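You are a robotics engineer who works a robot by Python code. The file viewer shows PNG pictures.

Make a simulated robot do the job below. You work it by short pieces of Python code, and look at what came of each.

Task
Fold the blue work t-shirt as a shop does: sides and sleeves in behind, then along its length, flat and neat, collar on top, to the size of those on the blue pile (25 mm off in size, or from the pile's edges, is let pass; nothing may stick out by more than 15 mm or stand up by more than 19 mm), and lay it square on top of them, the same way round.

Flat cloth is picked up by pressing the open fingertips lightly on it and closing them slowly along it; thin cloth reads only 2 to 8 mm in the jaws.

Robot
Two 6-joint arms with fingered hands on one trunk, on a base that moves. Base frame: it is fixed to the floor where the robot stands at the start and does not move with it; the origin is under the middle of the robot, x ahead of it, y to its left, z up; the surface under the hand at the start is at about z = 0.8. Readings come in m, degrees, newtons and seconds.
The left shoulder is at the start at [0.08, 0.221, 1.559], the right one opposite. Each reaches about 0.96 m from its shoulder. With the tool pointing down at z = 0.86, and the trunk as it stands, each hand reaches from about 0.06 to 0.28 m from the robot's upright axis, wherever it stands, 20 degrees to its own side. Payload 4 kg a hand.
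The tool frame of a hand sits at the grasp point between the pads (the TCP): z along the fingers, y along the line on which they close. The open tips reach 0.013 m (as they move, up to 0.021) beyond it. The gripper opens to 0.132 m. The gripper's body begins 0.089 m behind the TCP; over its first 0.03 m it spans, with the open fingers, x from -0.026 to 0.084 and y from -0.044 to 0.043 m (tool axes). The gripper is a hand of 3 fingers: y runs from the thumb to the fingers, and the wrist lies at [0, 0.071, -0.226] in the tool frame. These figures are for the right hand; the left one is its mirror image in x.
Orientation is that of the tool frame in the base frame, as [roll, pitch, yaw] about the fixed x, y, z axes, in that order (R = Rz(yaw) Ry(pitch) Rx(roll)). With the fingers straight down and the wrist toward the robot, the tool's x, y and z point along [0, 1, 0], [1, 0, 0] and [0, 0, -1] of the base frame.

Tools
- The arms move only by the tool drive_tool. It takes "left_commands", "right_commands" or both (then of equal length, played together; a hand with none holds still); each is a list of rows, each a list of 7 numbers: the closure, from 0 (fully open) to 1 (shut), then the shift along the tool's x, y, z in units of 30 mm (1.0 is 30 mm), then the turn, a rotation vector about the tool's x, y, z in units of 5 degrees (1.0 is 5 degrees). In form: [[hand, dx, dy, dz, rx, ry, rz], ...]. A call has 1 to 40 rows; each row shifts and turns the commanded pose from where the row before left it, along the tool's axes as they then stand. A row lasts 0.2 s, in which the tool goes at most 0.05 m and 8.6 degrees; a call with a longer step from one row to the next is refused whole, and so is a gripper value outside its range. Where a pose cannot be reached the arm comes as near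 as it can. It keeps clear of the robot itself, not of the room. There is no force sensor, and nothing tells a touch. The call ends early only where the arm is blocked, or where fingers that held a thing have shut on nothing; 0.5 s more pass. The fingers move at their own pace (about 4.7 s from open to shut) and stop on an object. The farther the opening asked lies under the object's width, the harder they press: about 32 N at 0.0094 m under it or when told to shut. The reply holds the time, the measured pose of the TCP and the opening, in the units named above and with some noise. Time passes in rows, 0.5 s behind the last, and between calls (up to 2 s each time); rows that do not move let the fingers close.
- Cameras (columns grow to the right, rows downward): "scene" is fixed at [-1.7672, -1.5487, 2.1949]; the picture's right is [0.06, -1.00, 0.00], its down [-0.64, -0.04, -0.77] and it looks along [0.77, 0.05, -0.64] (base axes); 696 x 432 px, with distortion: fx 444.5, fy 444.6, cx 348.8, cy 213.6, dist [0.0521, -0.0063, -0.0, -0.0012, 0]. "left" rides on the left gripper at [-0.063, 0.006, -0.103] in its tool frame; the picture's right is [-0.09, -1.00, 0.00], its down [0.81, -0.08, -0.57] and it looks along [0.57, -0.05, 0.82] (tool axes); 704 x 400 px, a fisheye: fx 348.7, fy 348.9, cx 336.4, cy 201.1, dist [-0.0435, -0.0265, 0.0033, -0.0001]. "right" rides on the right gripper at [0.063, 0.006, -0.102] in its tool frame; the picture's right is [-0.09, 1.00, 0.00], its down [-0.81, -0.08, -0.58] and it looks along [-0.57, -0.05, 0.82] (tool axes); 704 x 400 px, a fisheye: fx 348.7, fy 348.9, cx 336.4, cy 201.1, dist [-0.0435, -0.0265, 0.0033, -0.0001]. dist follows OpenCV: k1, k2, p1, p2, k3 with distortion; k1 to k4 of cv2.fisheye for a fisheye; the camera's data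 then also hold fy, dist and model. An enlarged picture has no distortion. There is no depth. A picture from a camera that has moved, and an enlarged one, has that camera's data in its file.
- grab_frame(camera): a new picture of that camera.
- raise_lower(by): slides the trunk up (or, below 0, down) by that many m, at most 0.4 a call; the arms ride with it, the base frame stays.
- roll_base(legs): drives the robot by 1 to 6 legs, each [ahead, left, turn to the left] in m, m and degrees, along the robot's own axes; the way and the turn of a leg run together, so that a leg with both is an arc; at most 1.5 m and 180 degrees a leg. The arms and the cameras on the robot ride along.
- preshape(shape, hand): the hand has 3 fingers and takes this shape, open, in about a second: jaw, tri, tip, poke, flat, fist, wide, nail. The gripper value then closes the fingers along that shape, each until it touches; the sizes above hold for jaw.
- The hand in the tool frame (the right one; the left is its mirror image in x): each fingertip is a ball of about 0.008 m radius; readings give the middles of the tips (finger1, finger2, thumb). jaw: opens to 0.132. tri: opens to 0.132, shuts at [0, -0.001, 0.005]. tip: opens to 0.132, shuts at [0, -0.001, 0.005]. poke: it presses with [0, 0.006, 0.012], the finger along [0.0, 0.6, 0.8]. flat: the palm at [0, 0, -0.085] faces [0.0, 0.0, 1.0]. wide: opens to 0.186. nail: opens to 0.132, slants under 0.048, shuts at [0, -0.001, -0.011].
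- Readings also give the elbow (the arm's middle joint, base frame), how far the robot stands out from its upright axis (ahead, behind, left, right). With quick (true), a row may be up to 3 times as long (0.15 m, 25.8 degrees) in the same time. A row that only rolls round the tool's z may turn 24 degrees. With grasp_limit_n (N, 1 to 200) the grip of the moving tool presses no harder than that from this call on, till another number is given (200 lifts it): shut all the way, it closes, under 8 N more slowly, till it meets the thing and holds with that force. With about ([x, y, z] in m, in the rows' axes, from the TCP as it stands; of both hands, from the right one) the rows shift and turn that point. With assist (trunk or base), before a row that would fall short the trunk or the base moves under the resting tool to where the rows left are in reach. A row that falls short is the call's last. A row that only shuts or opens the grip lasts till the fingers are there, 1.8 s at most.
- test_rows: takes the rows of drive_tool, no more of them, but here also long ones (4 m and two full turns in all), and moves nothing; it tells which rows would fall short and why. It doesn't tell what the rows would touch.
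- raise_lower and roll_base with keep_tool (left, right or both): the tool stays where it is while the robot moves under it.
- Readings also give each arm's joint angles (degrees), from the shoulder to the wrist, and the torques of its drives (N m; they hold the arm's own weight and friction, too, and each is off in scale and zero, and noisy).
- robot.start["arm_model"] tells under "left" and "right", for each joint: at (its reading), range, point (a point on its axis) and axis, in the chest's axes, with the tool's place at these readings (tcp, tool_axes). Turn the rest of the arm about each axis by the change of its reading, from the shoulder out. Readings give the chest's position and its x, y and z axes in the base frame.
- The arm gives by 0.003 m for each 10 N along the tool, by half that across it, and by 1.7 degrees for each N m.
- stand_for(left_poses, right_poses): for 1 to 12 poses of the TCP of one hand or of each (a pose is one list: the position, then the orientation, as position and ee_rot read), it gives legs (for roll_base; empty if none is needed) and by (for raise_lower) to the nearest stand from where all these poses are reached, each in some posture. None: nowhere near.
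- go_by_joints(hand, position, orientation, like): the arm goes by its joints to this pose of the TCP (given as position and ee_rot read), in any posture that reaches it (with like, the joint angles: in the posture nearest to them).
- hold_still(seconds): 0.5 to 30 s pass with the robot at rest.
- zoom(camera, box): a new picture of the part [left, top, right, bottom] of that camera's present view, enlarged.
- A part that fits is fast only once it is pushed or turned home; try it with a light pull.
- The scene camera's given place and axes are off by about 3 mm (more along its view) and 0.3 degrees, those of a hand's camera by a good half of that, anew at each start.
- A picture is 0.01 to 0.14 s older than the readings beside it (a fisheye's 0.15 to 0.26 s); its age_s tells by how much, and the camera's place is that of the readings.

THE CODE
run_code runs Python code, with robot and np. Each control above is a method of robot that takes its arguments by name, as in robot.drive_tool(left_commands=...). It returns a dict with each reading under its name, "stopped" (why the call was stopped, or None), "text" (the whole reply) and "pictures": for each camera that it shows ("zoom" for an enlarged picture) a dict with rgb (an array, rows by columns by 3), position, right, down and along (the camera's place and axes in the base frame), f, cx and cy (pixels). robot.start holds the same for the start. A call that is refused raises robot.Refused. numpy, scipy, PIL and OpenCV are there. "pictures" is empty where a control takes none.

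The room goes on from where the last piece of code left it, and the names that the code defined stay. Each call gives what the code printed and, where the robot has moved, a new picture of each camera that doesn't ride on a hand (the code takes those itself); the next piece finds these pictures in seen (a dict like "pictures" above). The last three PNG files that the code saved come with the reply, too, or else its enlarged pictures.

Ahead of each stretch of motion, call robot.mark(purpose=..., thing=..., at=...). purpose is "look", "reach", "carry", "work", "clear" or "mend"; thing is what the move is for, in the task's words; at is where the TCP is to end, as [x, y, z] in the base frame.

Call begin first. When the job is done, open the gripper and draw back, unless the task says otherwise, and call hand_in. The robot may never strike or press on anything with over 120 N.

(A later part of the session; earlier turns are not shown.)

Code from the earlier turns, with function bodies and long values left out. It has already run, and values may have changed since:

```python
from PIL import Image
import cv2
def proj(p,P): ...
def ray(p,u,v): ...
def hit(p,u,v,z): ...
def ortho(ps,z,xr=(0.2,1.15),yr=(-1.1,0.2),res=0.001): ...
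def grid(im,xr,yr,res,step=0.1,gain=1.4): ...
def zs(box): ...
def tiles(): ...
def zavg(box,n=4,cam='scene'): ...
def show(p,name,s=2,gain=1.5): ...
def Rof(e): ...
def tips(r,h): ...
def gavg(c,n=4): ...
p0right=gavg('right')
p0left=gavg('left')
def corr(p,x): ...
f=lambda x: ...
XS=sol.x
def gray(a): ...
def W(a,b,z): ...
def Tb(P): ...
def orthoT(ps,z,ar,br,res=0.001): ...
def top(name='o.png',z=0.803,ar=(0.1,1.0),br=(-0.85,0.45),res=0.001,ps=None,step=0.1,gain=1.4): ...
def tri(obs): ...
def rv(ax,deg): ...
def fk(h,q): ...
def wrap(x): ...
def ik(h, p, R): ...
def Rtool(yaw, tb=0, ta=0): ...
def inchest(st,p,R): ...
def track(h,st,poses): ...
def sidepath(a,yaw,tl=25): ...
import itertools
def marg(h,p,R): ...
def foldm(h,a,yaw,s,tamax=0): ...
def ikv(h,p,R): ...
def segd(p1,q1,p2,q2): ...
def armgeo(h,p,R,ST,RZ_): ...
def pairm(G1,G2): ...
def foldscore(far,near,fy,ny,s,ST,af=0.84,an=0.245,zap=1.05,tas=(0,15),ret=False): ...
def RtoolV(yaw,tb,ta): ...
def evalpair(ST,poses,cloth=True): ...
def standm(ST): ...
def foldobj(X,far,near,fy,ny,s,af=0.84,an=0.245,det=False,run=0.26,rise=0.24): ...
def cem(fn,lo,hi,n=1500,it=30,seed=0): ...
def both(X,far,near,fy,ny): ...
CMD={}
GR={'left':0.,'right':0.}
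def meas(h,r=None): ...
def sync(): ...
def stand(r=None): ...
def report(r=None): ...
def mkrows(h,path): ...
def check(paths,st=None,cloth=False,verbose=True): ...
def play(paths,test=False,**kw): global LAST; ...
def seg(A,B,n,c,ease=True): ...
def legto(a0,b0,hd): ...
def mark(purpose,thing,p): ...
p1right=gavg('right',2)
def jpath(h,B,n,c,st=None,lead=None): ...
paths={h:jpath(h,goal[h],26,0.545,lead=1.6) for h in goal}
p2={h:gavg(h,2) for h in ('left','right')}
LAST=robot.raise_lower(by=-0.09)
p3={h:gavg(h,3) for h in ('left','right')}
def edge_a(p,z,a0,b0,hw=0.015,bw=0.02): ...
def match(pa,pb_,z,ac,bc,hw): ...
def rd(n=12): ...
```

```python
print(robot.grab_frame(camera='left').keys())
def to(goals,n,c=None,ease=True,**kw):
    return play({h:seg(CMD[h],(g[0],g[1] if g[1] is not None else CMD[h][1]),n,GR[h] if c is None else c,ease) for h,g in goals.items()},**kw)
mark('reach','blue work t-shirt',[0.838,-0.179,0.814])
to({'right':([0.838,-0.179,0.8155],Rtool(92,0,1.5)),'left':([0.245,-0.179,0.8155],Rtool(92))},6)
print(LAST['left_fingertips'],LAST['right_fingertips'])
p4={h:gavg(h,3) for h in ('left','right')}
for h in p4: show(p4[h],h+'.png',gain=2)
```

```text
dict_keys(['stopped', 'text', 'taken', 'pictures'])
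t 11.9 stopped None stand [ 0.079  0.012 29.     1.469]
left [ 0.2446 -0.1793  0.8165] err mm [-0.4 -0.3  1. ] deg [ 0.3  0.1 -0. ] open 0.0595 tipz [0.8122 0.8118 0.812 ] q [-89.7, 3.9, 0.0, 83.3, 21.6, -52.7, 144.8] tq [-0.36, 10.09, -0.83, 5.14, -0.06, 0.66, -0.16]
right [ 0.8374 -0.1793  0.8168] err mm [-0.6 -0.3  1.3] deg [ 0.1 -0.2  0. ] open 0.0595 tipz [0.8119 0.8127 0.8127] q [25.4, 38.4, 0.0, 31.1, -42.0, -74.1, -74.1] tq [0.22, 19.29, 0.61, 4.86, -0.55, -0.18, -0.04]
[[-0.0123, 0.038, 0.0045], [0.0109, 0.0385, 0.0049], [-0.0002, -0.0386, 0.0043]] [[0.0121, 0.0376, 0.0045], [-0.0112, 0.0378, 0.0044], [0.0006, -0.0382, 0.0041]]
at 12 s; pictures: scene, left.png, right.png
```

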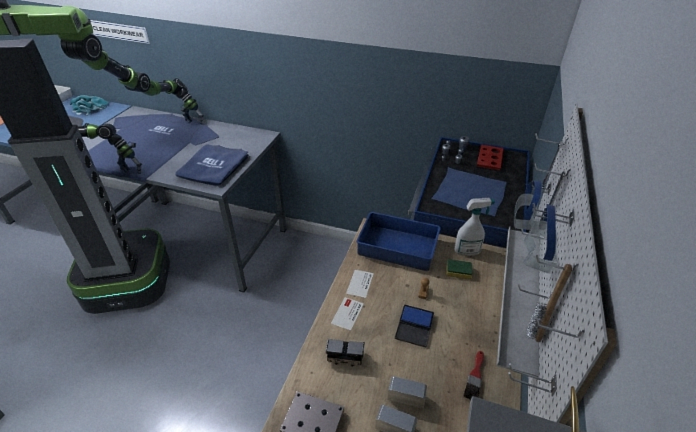

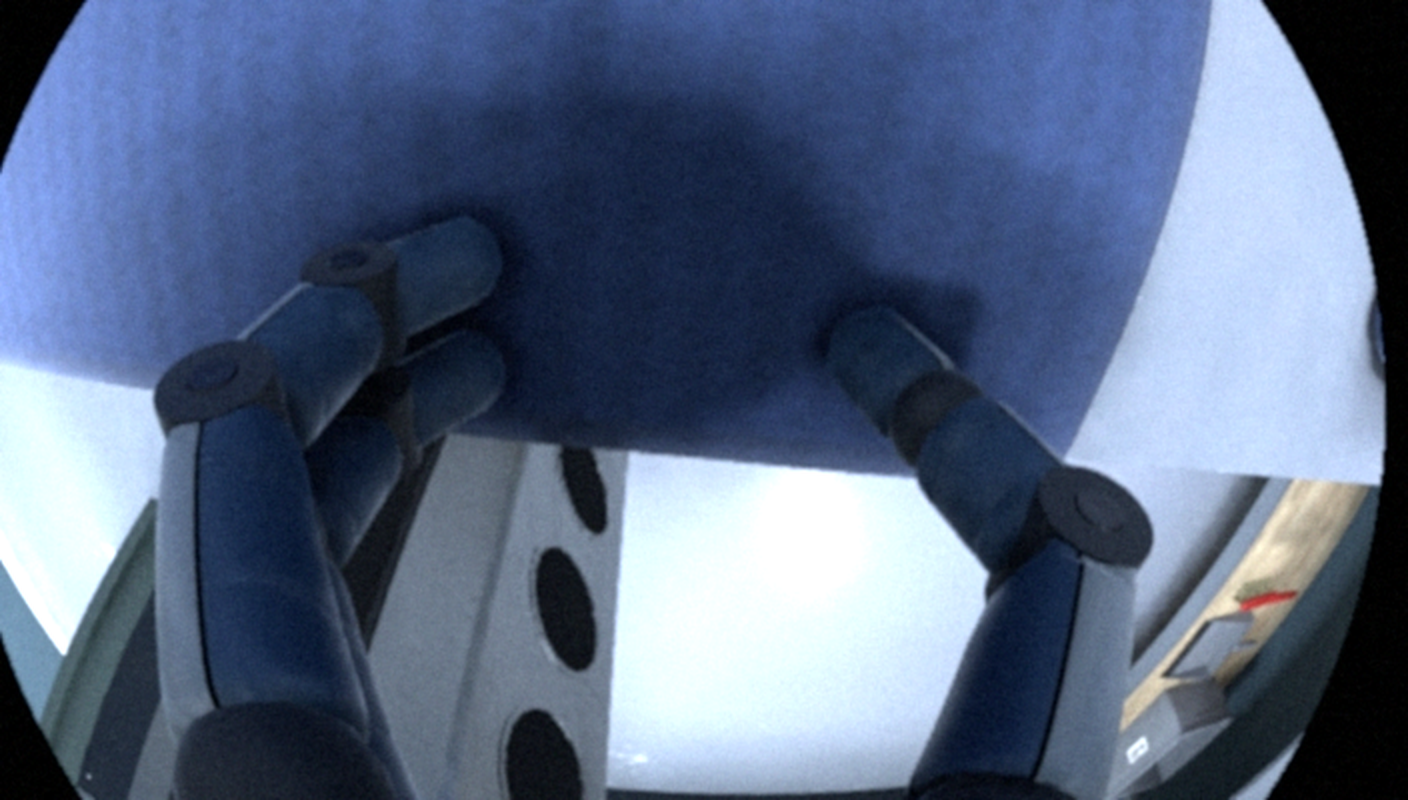

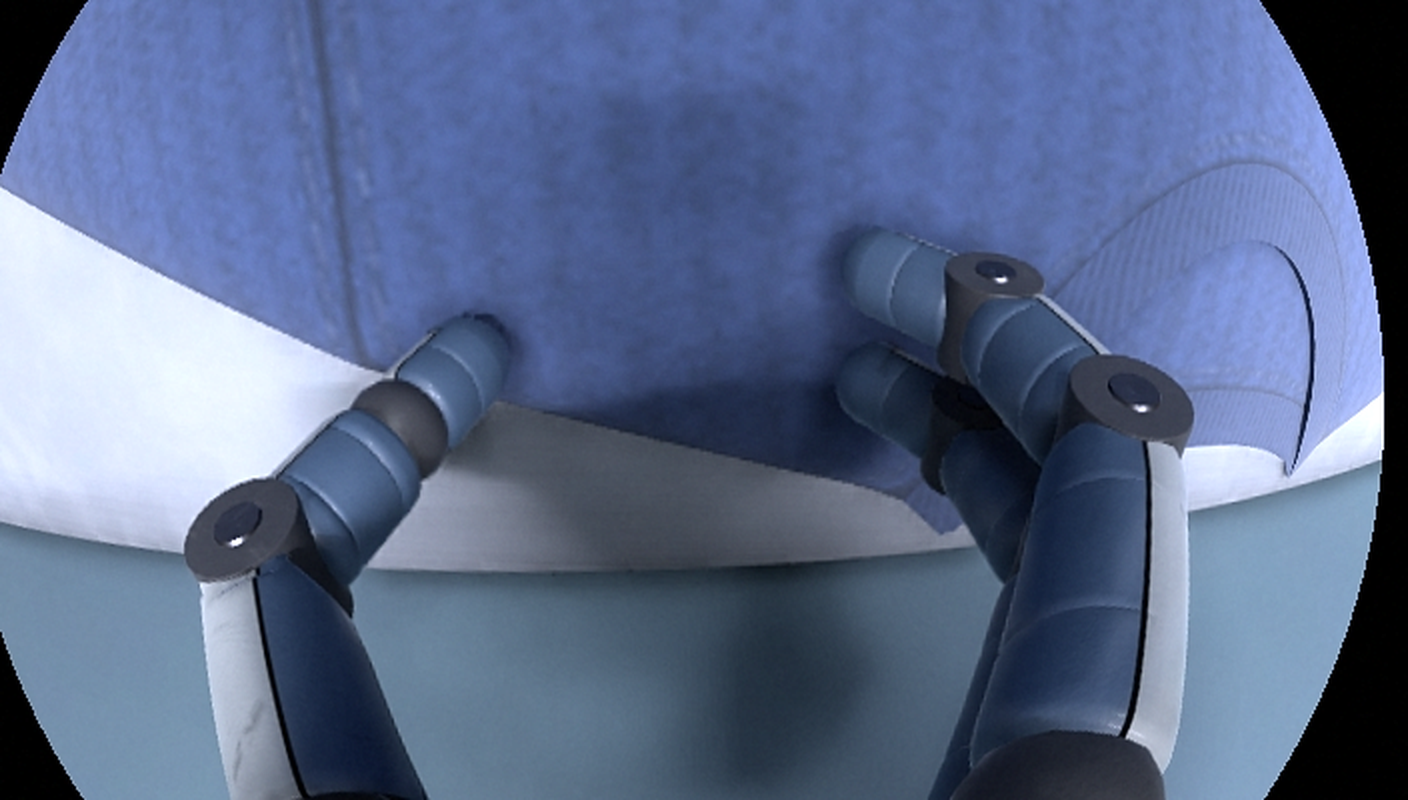

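```python
def pinch(dz,c0=0.545,n=14,hands=('left','right'),**kw):
    paths={}
    for h in hands:
        p,R=CMD[h]; p2=p+[0,0,-dz]
        paths[h]=[(p2,R,c0),(p2,R,c0)]+[(p2,R,c0+(1-c0)*(i+1)/n) for i in range(n)]+[(p2,R,1.0)]
    return play(paths,**kw)
def look(gain=1.8):
    ps={h:gavg(h,3) for h in ('left','right')}
    im=np.vstack([np.clip(ps[h]['rgb']*gain,0,255).astype(np.uint8) for h in ps]); Image.fromarray(im).resize((1232,1400),Image.LANCZOS).save('hands.png'); return ps
def sv(box=(70,85,266,207),name='sv.png'):
    p=corr(zavg(list(box),3),XS); show(p,name,2,1.6); return p
mark('work','blue work t-shirt',[0.838,-0.179,0.813])
pinch(0.003); print(LAST['left_fingertips'],LAST['right_fingertips'])
p5=look(); sv();
```

```text
t 19.6 stopped None stand [ 0.079  0.012 29.     1.469]
left [ 0.2448 -0.1795  0.8133] err mm [-0.2 -0.5  0.8] deg [ 0.3  0.  -0. ] open 0.0113 tipz [0.8104 0.8104 0.8128] q [-89.7, 4.0, 0.0, 82.6, 21.8, -52.2, 144.5] tq [-0.77, 9.64, -0.72, 5.08, -0.04, 0.56, -0.04]
right [ 0.837  -0.1792  0.8138] err mm [-1.  -0.2  1.3] deg [0.  0.2 0. ] open 0.0098 tipz [0.8112 0.8109 0.8146] q [25.4, 39.8, 0.0, 28.0, -42.3, -73.1, -73.2] tq [-0.06, 19.29, 0.31, 5.16, -0.65, -0.14, -0.06]
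[[-0.0127, 0.0092, 0.0029], [0.0113, 0.0078, 0.0029], [0.0, -0.0073, 0.0005]] [[0.0115, 0.0071, 0.0023], [-0.0126, 0.0065, 0.0032], [0.0008, -0.0071, -0.0008]]
at 20 s; pictures: scene, hands.png, sv.png
```

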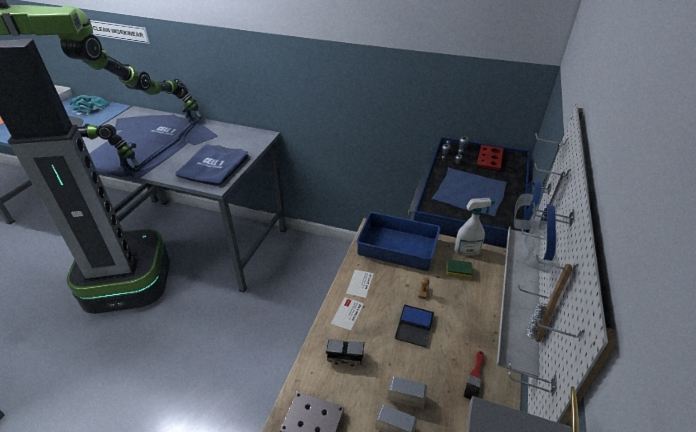

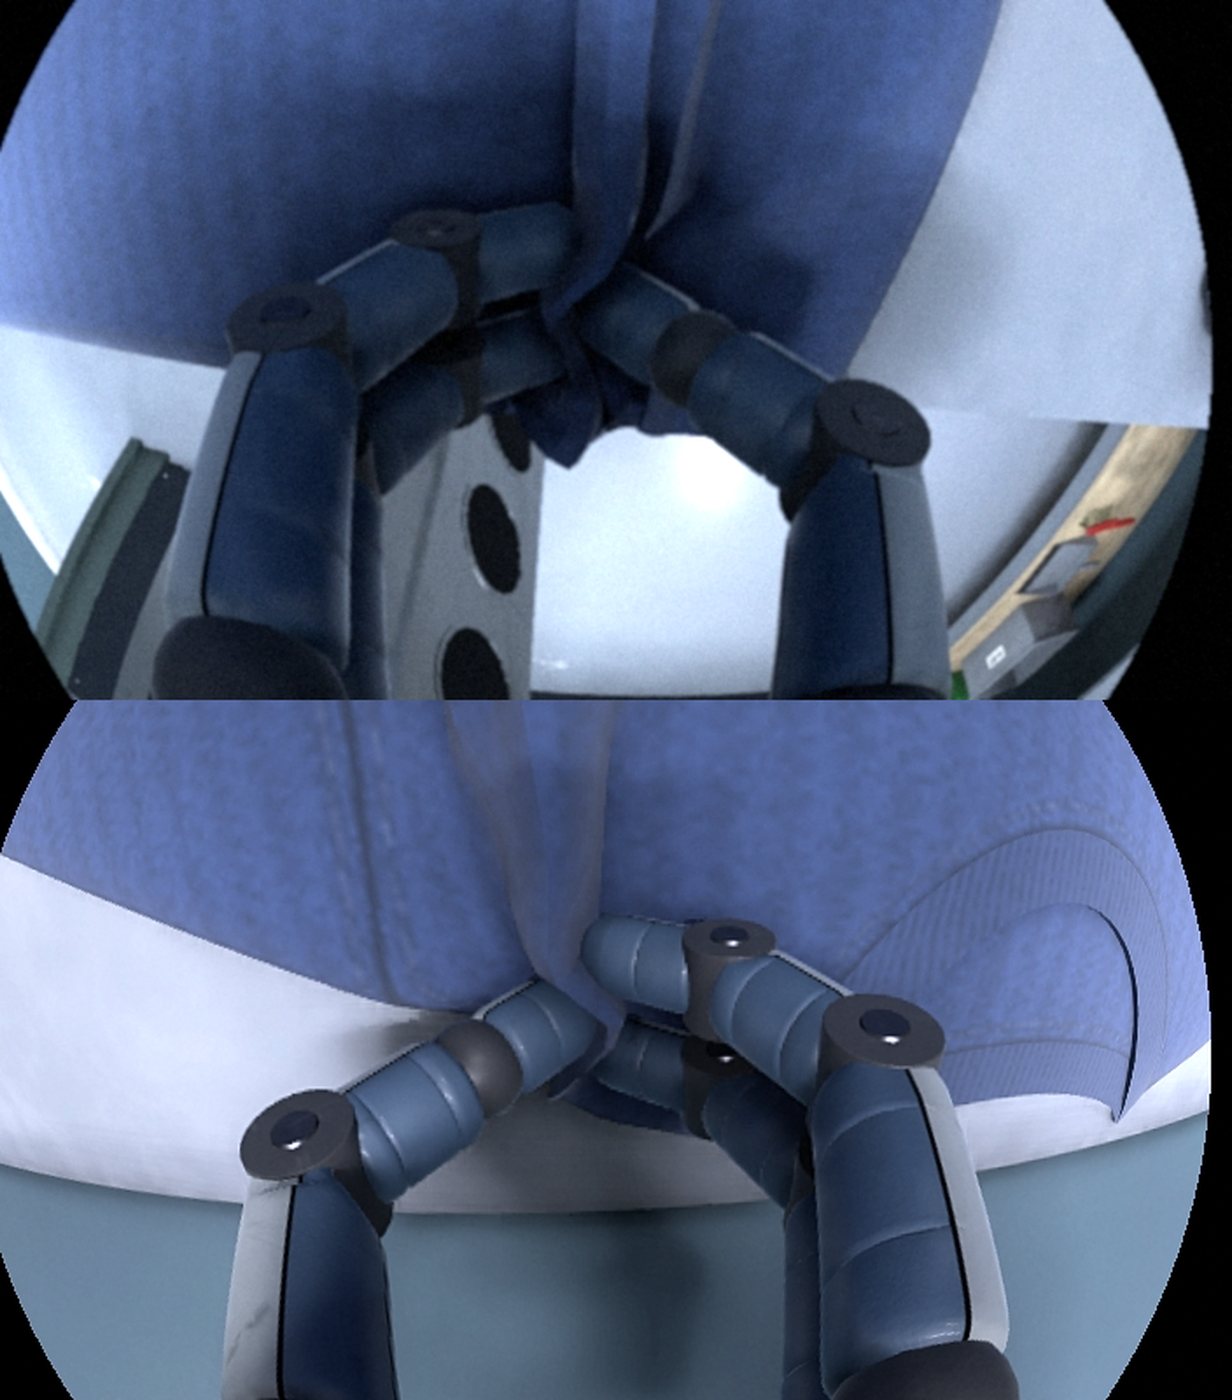

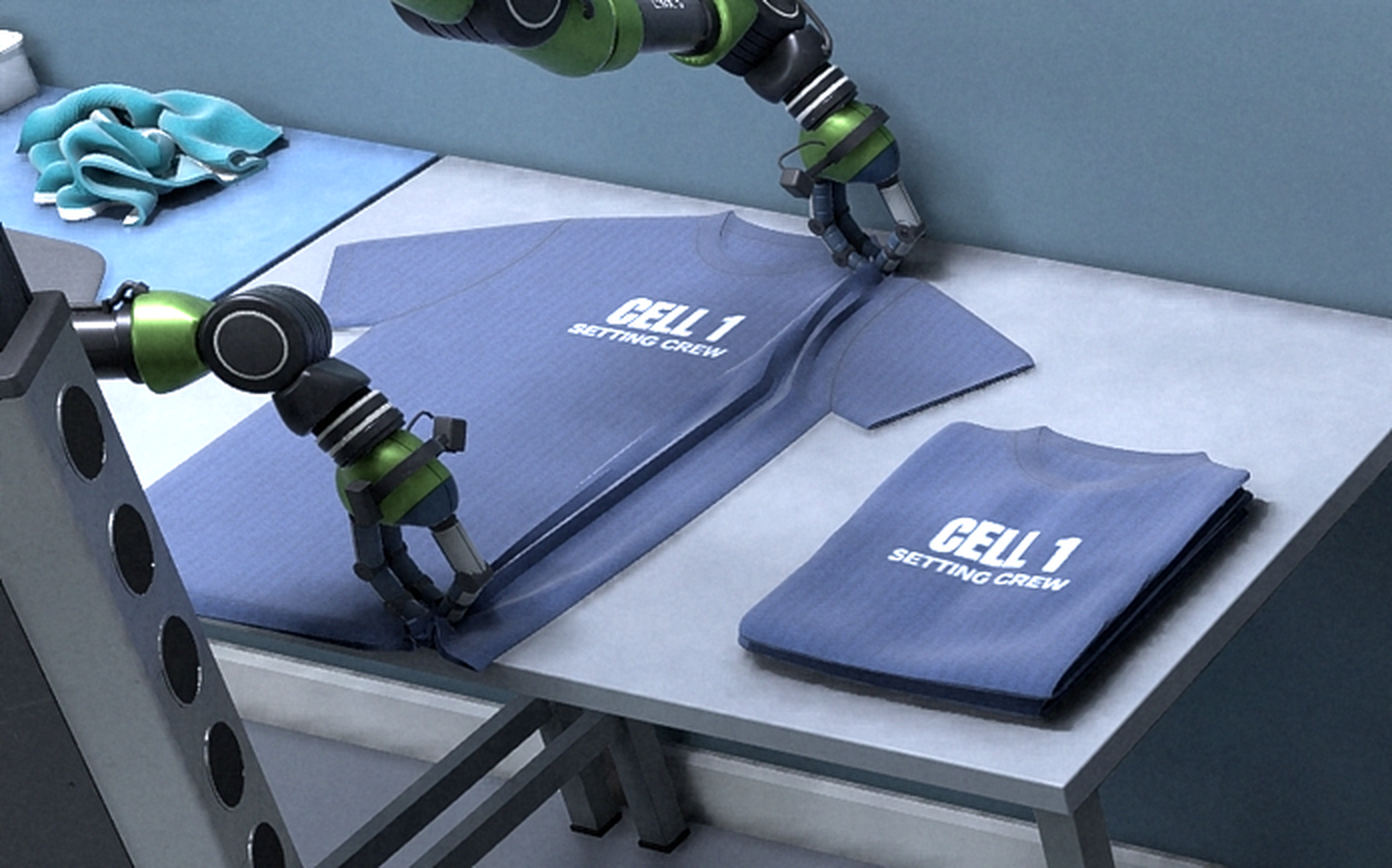

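```python
show(zavg([100,155,164,195],4),'hem.png',2,2.2)
show(zavg([230,150,450,330],4,'left'),'hem2.png',1.5,3)
top();
```

```text
at 20 s; pictures: hem.png, hem2.png, o.png
```

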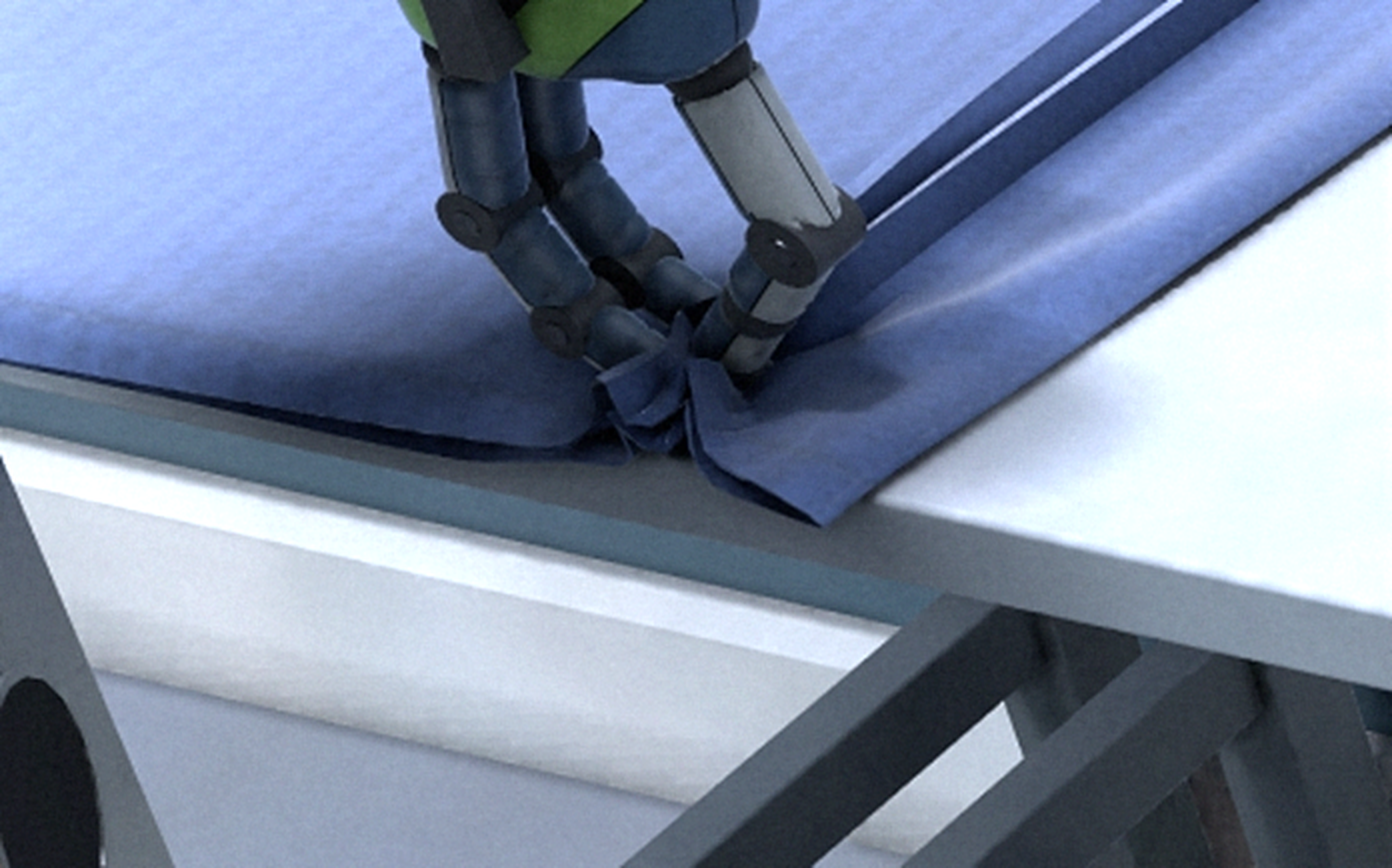

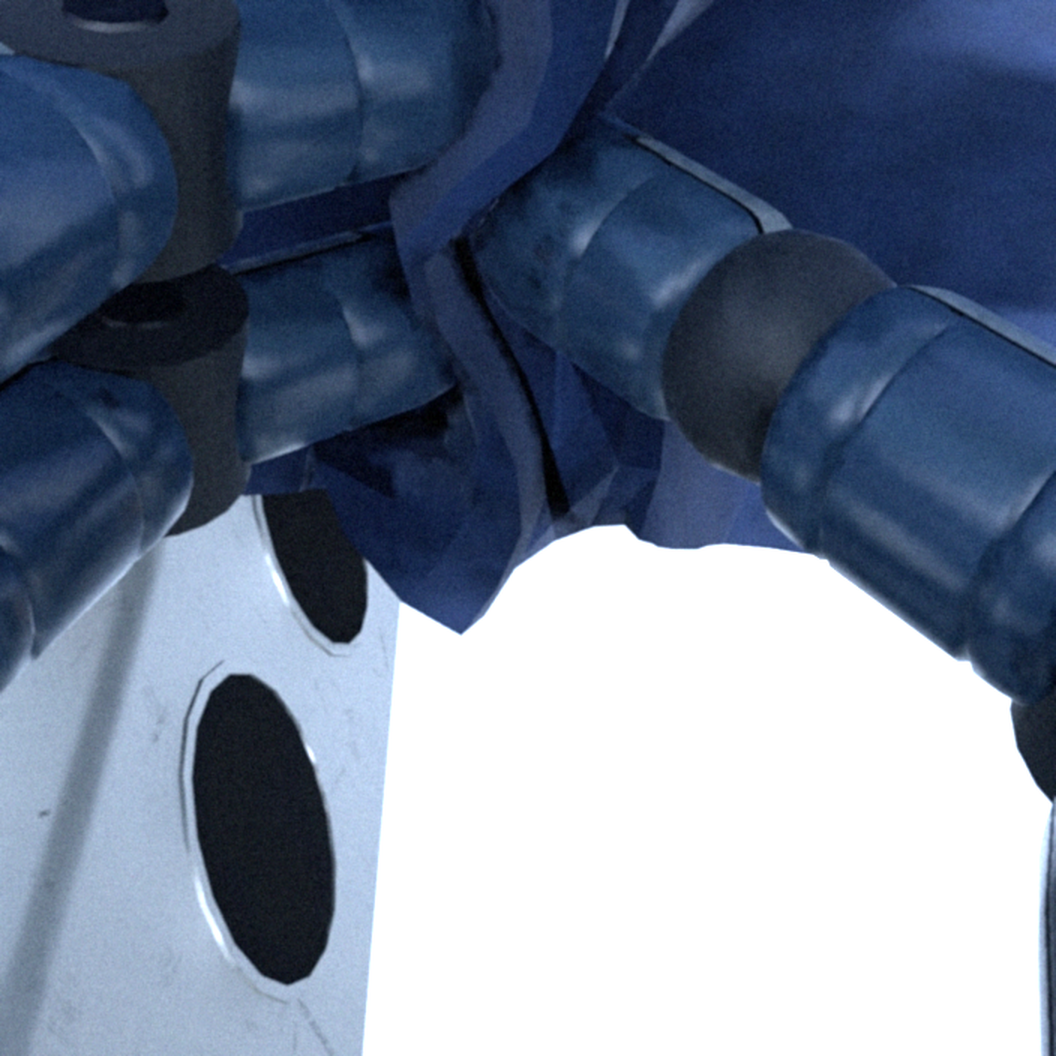

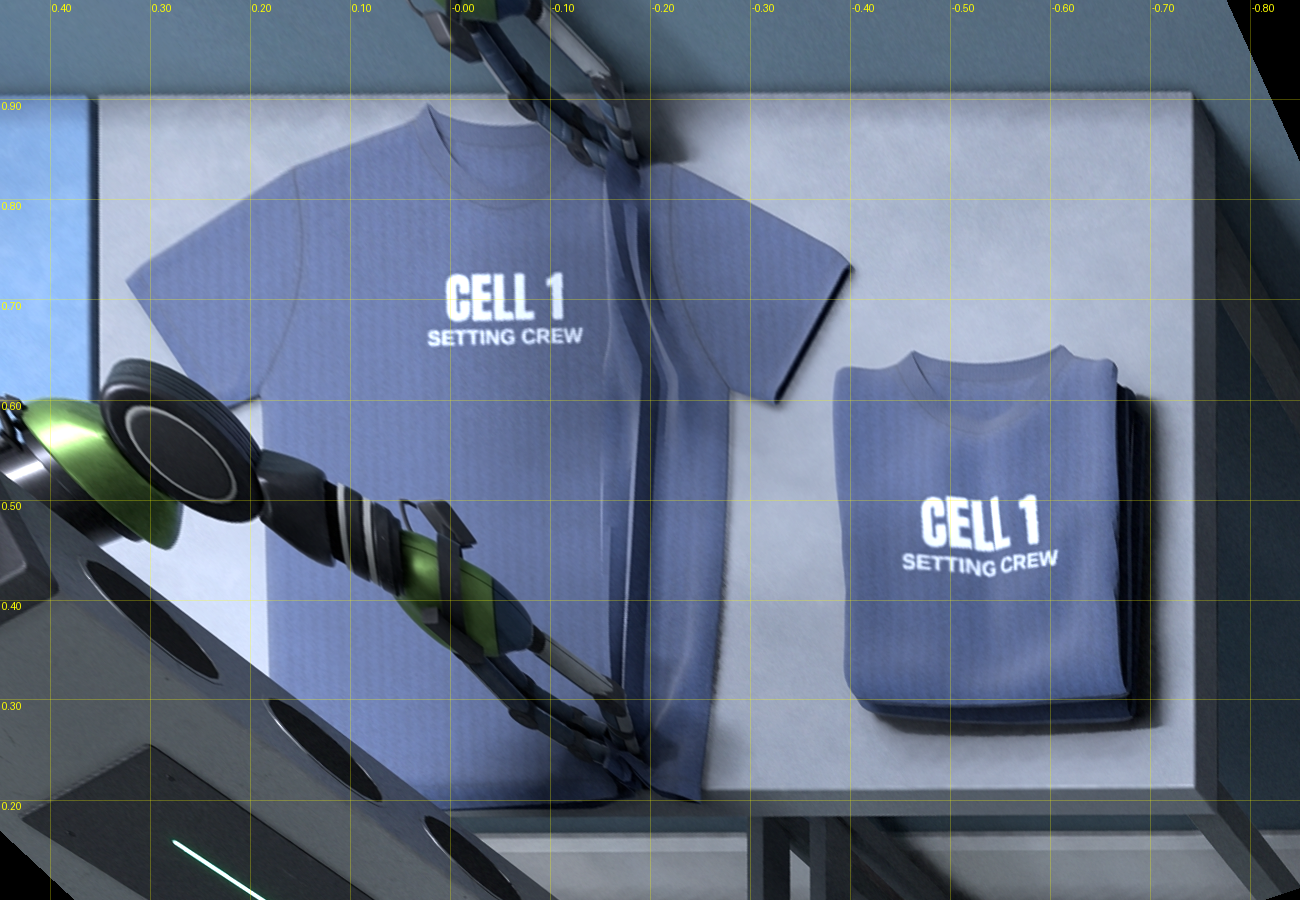

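```python
st=stand()
def apexsearch(b,z,af,an,yaws=(92,92),need=5):
    C=np.array(list(itertools.product(range(-40,41,10),(0,5,10,15),range(-40,41,10),(-10,-5,0,5,10))),float); n=len(C)
    m,G=evalpair(np.tile(stand(),(n,1)),{'right':(np.tile([af,b,z],(n,1)),RtoolV(np.full(n,yaws[0]),C[:,0],C[:,1])),'left':(np.tile([an,b,z],(n,1)),RtoolV(np.full(n,yaws[1]),C[:,2],C[:,3]))})
    cost=(C**2*[1,6,1,6]).sum(1)+1e6*(m<need)
    for k in np.argsort(cost)[:5]: print(C[k],m[k].round(1))
apexsearch(0.06,1.05,0.84,0.241)
apexsearch(0.04,1.05,0.84,0.241)
```

```text
[20. 10. 10.  0.] 5.7
[30.  5. 10.  0.] 5.7
[20. 10.  0. -5.] 6.0
[30.  5.  0. -5.] 6.0
[ 20.  10. -10.  -5.] 5.6
[10. 10. 10.  0.] 5.1
[10. 10.  0. -5.] 5.1
[10. 10. 10.  5.] 5.1
[ 10.  10. -10.  -5.] 5.1
[20. 10. 10.  0.] 7.1
at 20 s; pictures: none, as the robot has not moved
```

```python
mark('work','blue work t-shirt',[0.84,0.06,1.05])
def poseR(f): 
    b=-0.179+0.239*f; z=0.8125+0.2375*f
    return {'right':([0.841,b,z],Rtool(92,20*f,1.5+8.5*f)),'left':([0.242,b,z],Rtool(92,10*f,0))}
g=poseR(0.36); g={h:(np.array(v[0])+[0,-0.01,0],v[1]) for h,v in g.items()}
paths={h:seg(CMD[h],g[h],9,1.0) for h in g}; m,_=check(paths,cloth=True)
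if m.min()>3: play(paths)
look(); sv(); show(zavg([90,135,170,185],4),'hem.png',2,2.2)
```

```text
margin [18. 18. 19. 19. 20. 21. 21. 22. 22.]
left jm [18. 18. 19. 19. 20. 21. 21. 22. 22.] 
  q_end [-85.  -5.   0. 107.  19. -71. 147.]
right jm [26. 32. 37. 34. 32. 30. 28. 27. 26.] 
  q_end [ 21.  31.   0.  58. -33. -89. -82.]
t 22.0 stopped None stand [ 0.079  0.012 29.     1.469]
left [ 0.2416 -0.1033  0.8985] err mm [-0.4 -0.3  0.5] deg [ 0.1 -0.1  0. ] open 0.0108 tipz [0.8962 0.8961 0.8975] q [-85.2, -4.8, 0.0, 107.2, 19.0, -71.3, 147.0] tq [-1.57, 7.95, -0.4, 6.2, -0.04, 0.3, 0.02]
right [ 0.8399 -0.1027  0.899 ] err mm [-1.1  0.3  1. ] deg [-0.1  0.1 -0.2] open 0.0096 tipz [0.8966 0.8976 0.8989] q [20.5, 30.8, 0.0, 59.9, -33.4, -90.2, -82.2] tq [0.63, 20.03, 0.61, 6.51, -0.41, 0.0, 0.06]
at 22 s; pictures: scene, hands.png, sv.png, hem.png
```

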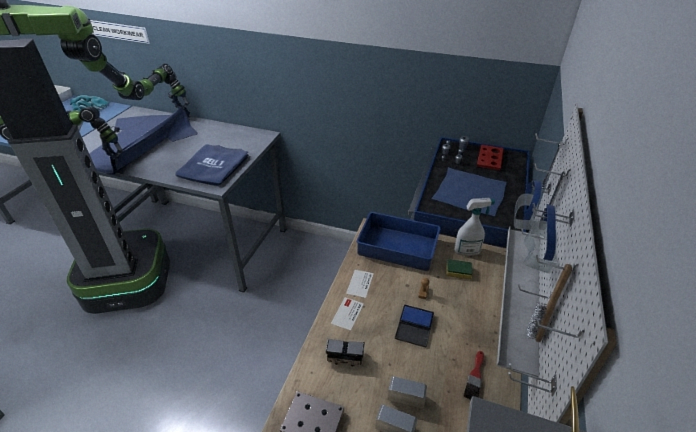

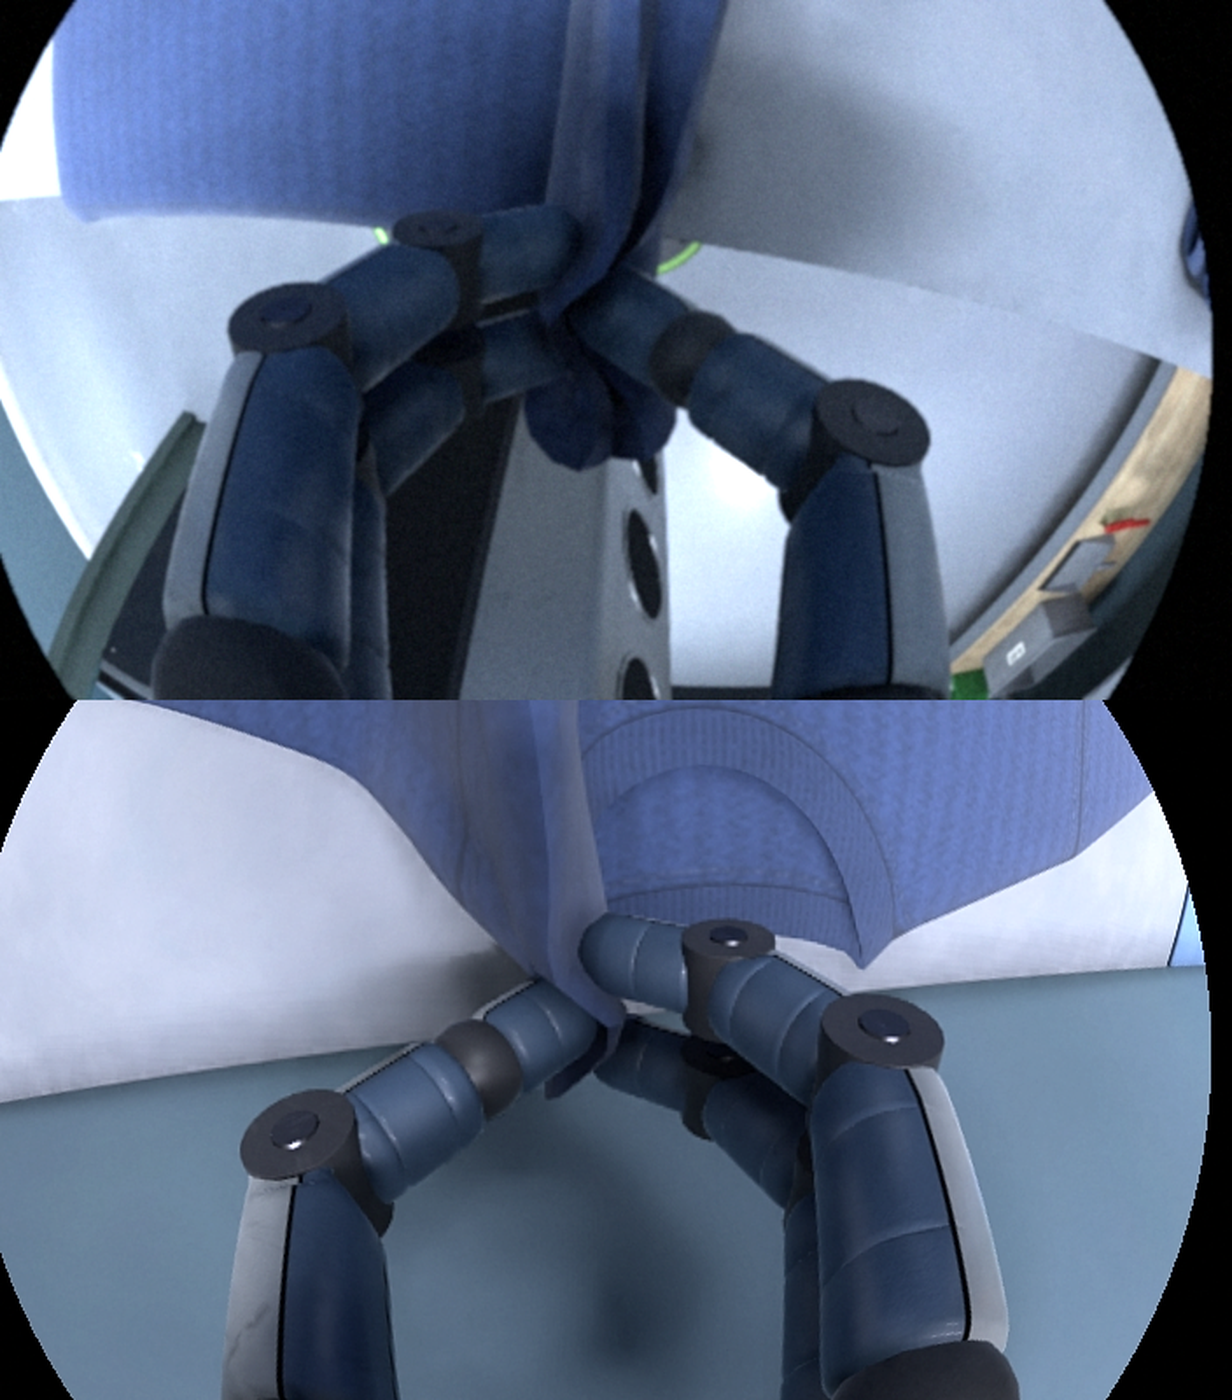

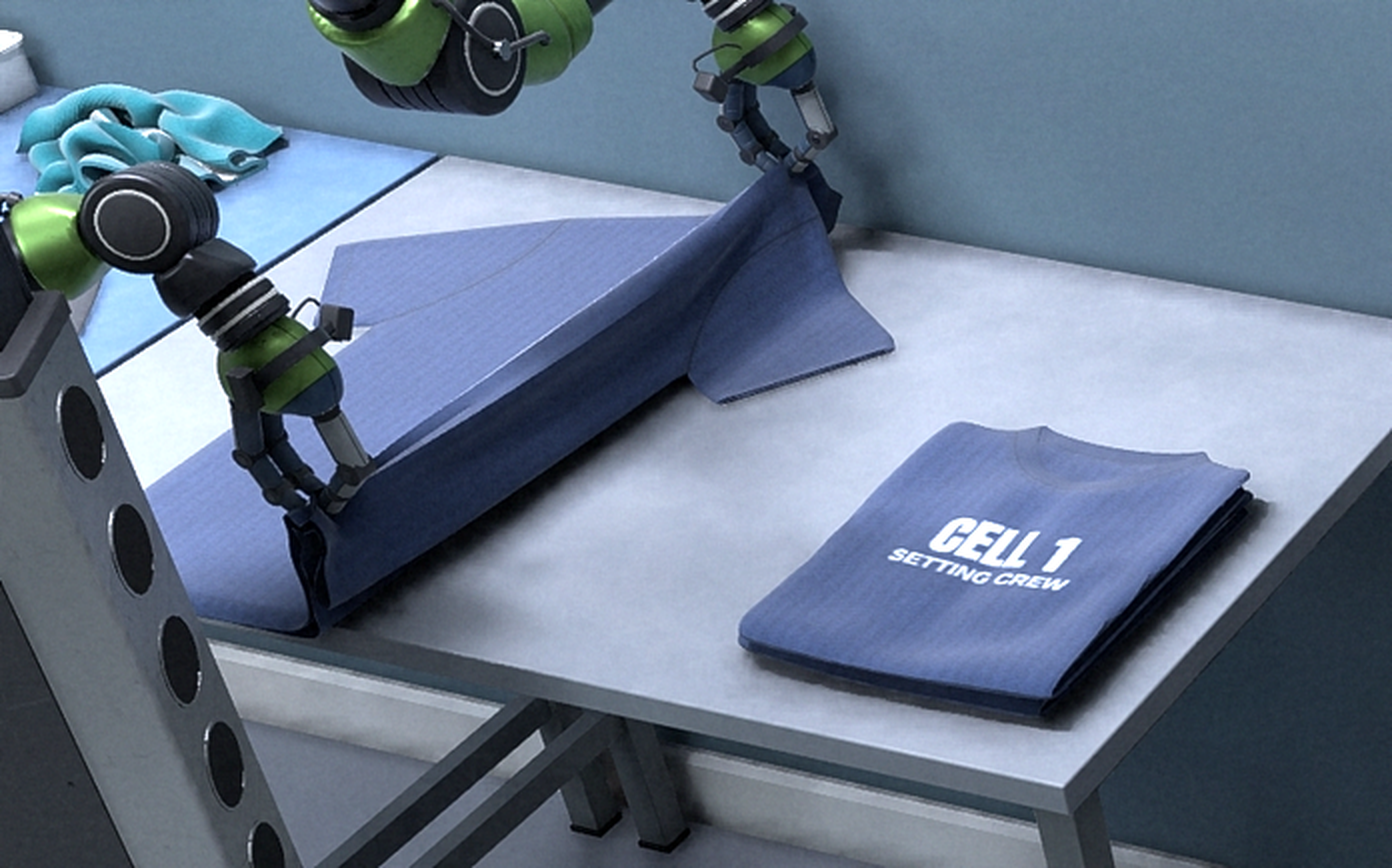

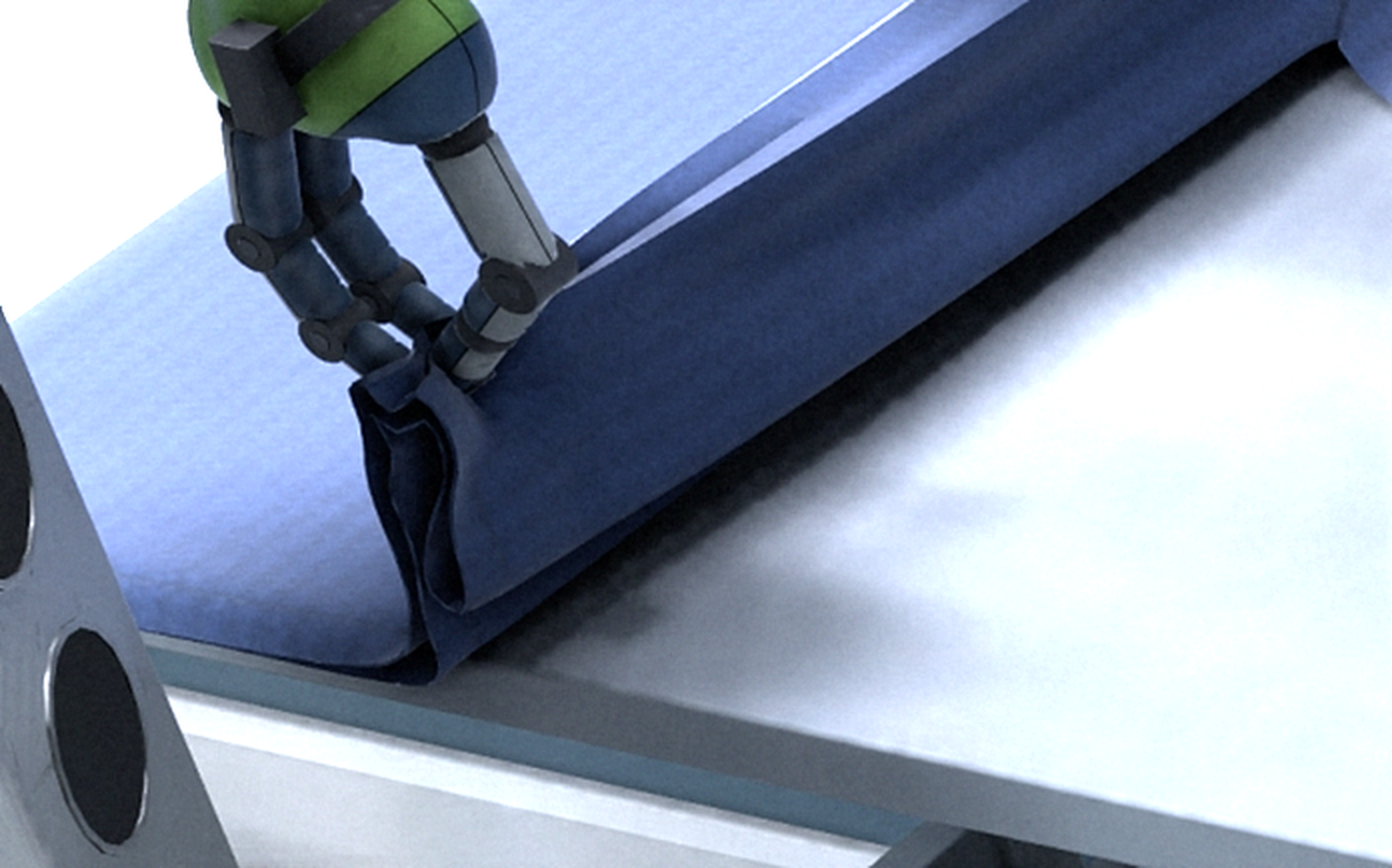

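```python
g=poseR(1.0); g={h:(np.array(v[0])+[0.001 if h=='right' else -0.001,0,0],v[1]) for h,v in g.items()}
paths={h:seg(CMD[h],g[h],14,1.0) for h in g}; m,_=check(paths,cloth=True)
if m.min()>3: play(paths)
look(); pa=sv((60,70,256,192))
```

```text
margin [23. 23. 22. 20. 19. 17. 15. 14. 12. 11. 10.  9.  7.  6.]
left jm [23. 23. 24. 25. 26. 25. 21. 18. 16. 13. 11.  9.  7.  6.] 
  q_end [ -67.  -12.    0.  141.   24. -108.  142.]
right jm [25. 24. 22. 20. 19. 17. 15. 14. 12. 11. 10.  9.  8.  7.] 
  q_end [  10.   35.    0.   78.  -24. -108.  -79.]
t 25.7 stopped None stand [ 0.079  0.012 29.     1.469]
left [0.2407 0.0597 1.0506] err mm [-0.3 -0.3  0.6] deg [0.1 0.1 0.1] open 0.0108 tipz [1.0494 1.0491 1.0493] q [-67.4, -11.9, 0.0, 141.9, 23.2, -107.9, 141.9] tq [-0.68, 3.72, -0.88, 5.34, -0.03, 0.19, 0.06]
right [0.8409 0.0608 1.0509] err mm [-1.1  0.8  0.9] deg [-0.3 -0.1 -0.1] open 0.0096 tipz [1.0482 1.0524 1.0489] q [9.0, 34.5, 0.0, 79.3, -24.3, -108.5, -78.8] tq [-0.16, 20.5, 0.3, 6.55, -0.22, 0.32, 0.11]
at 27 s; pictures: scene, hands.png, sv.png
```

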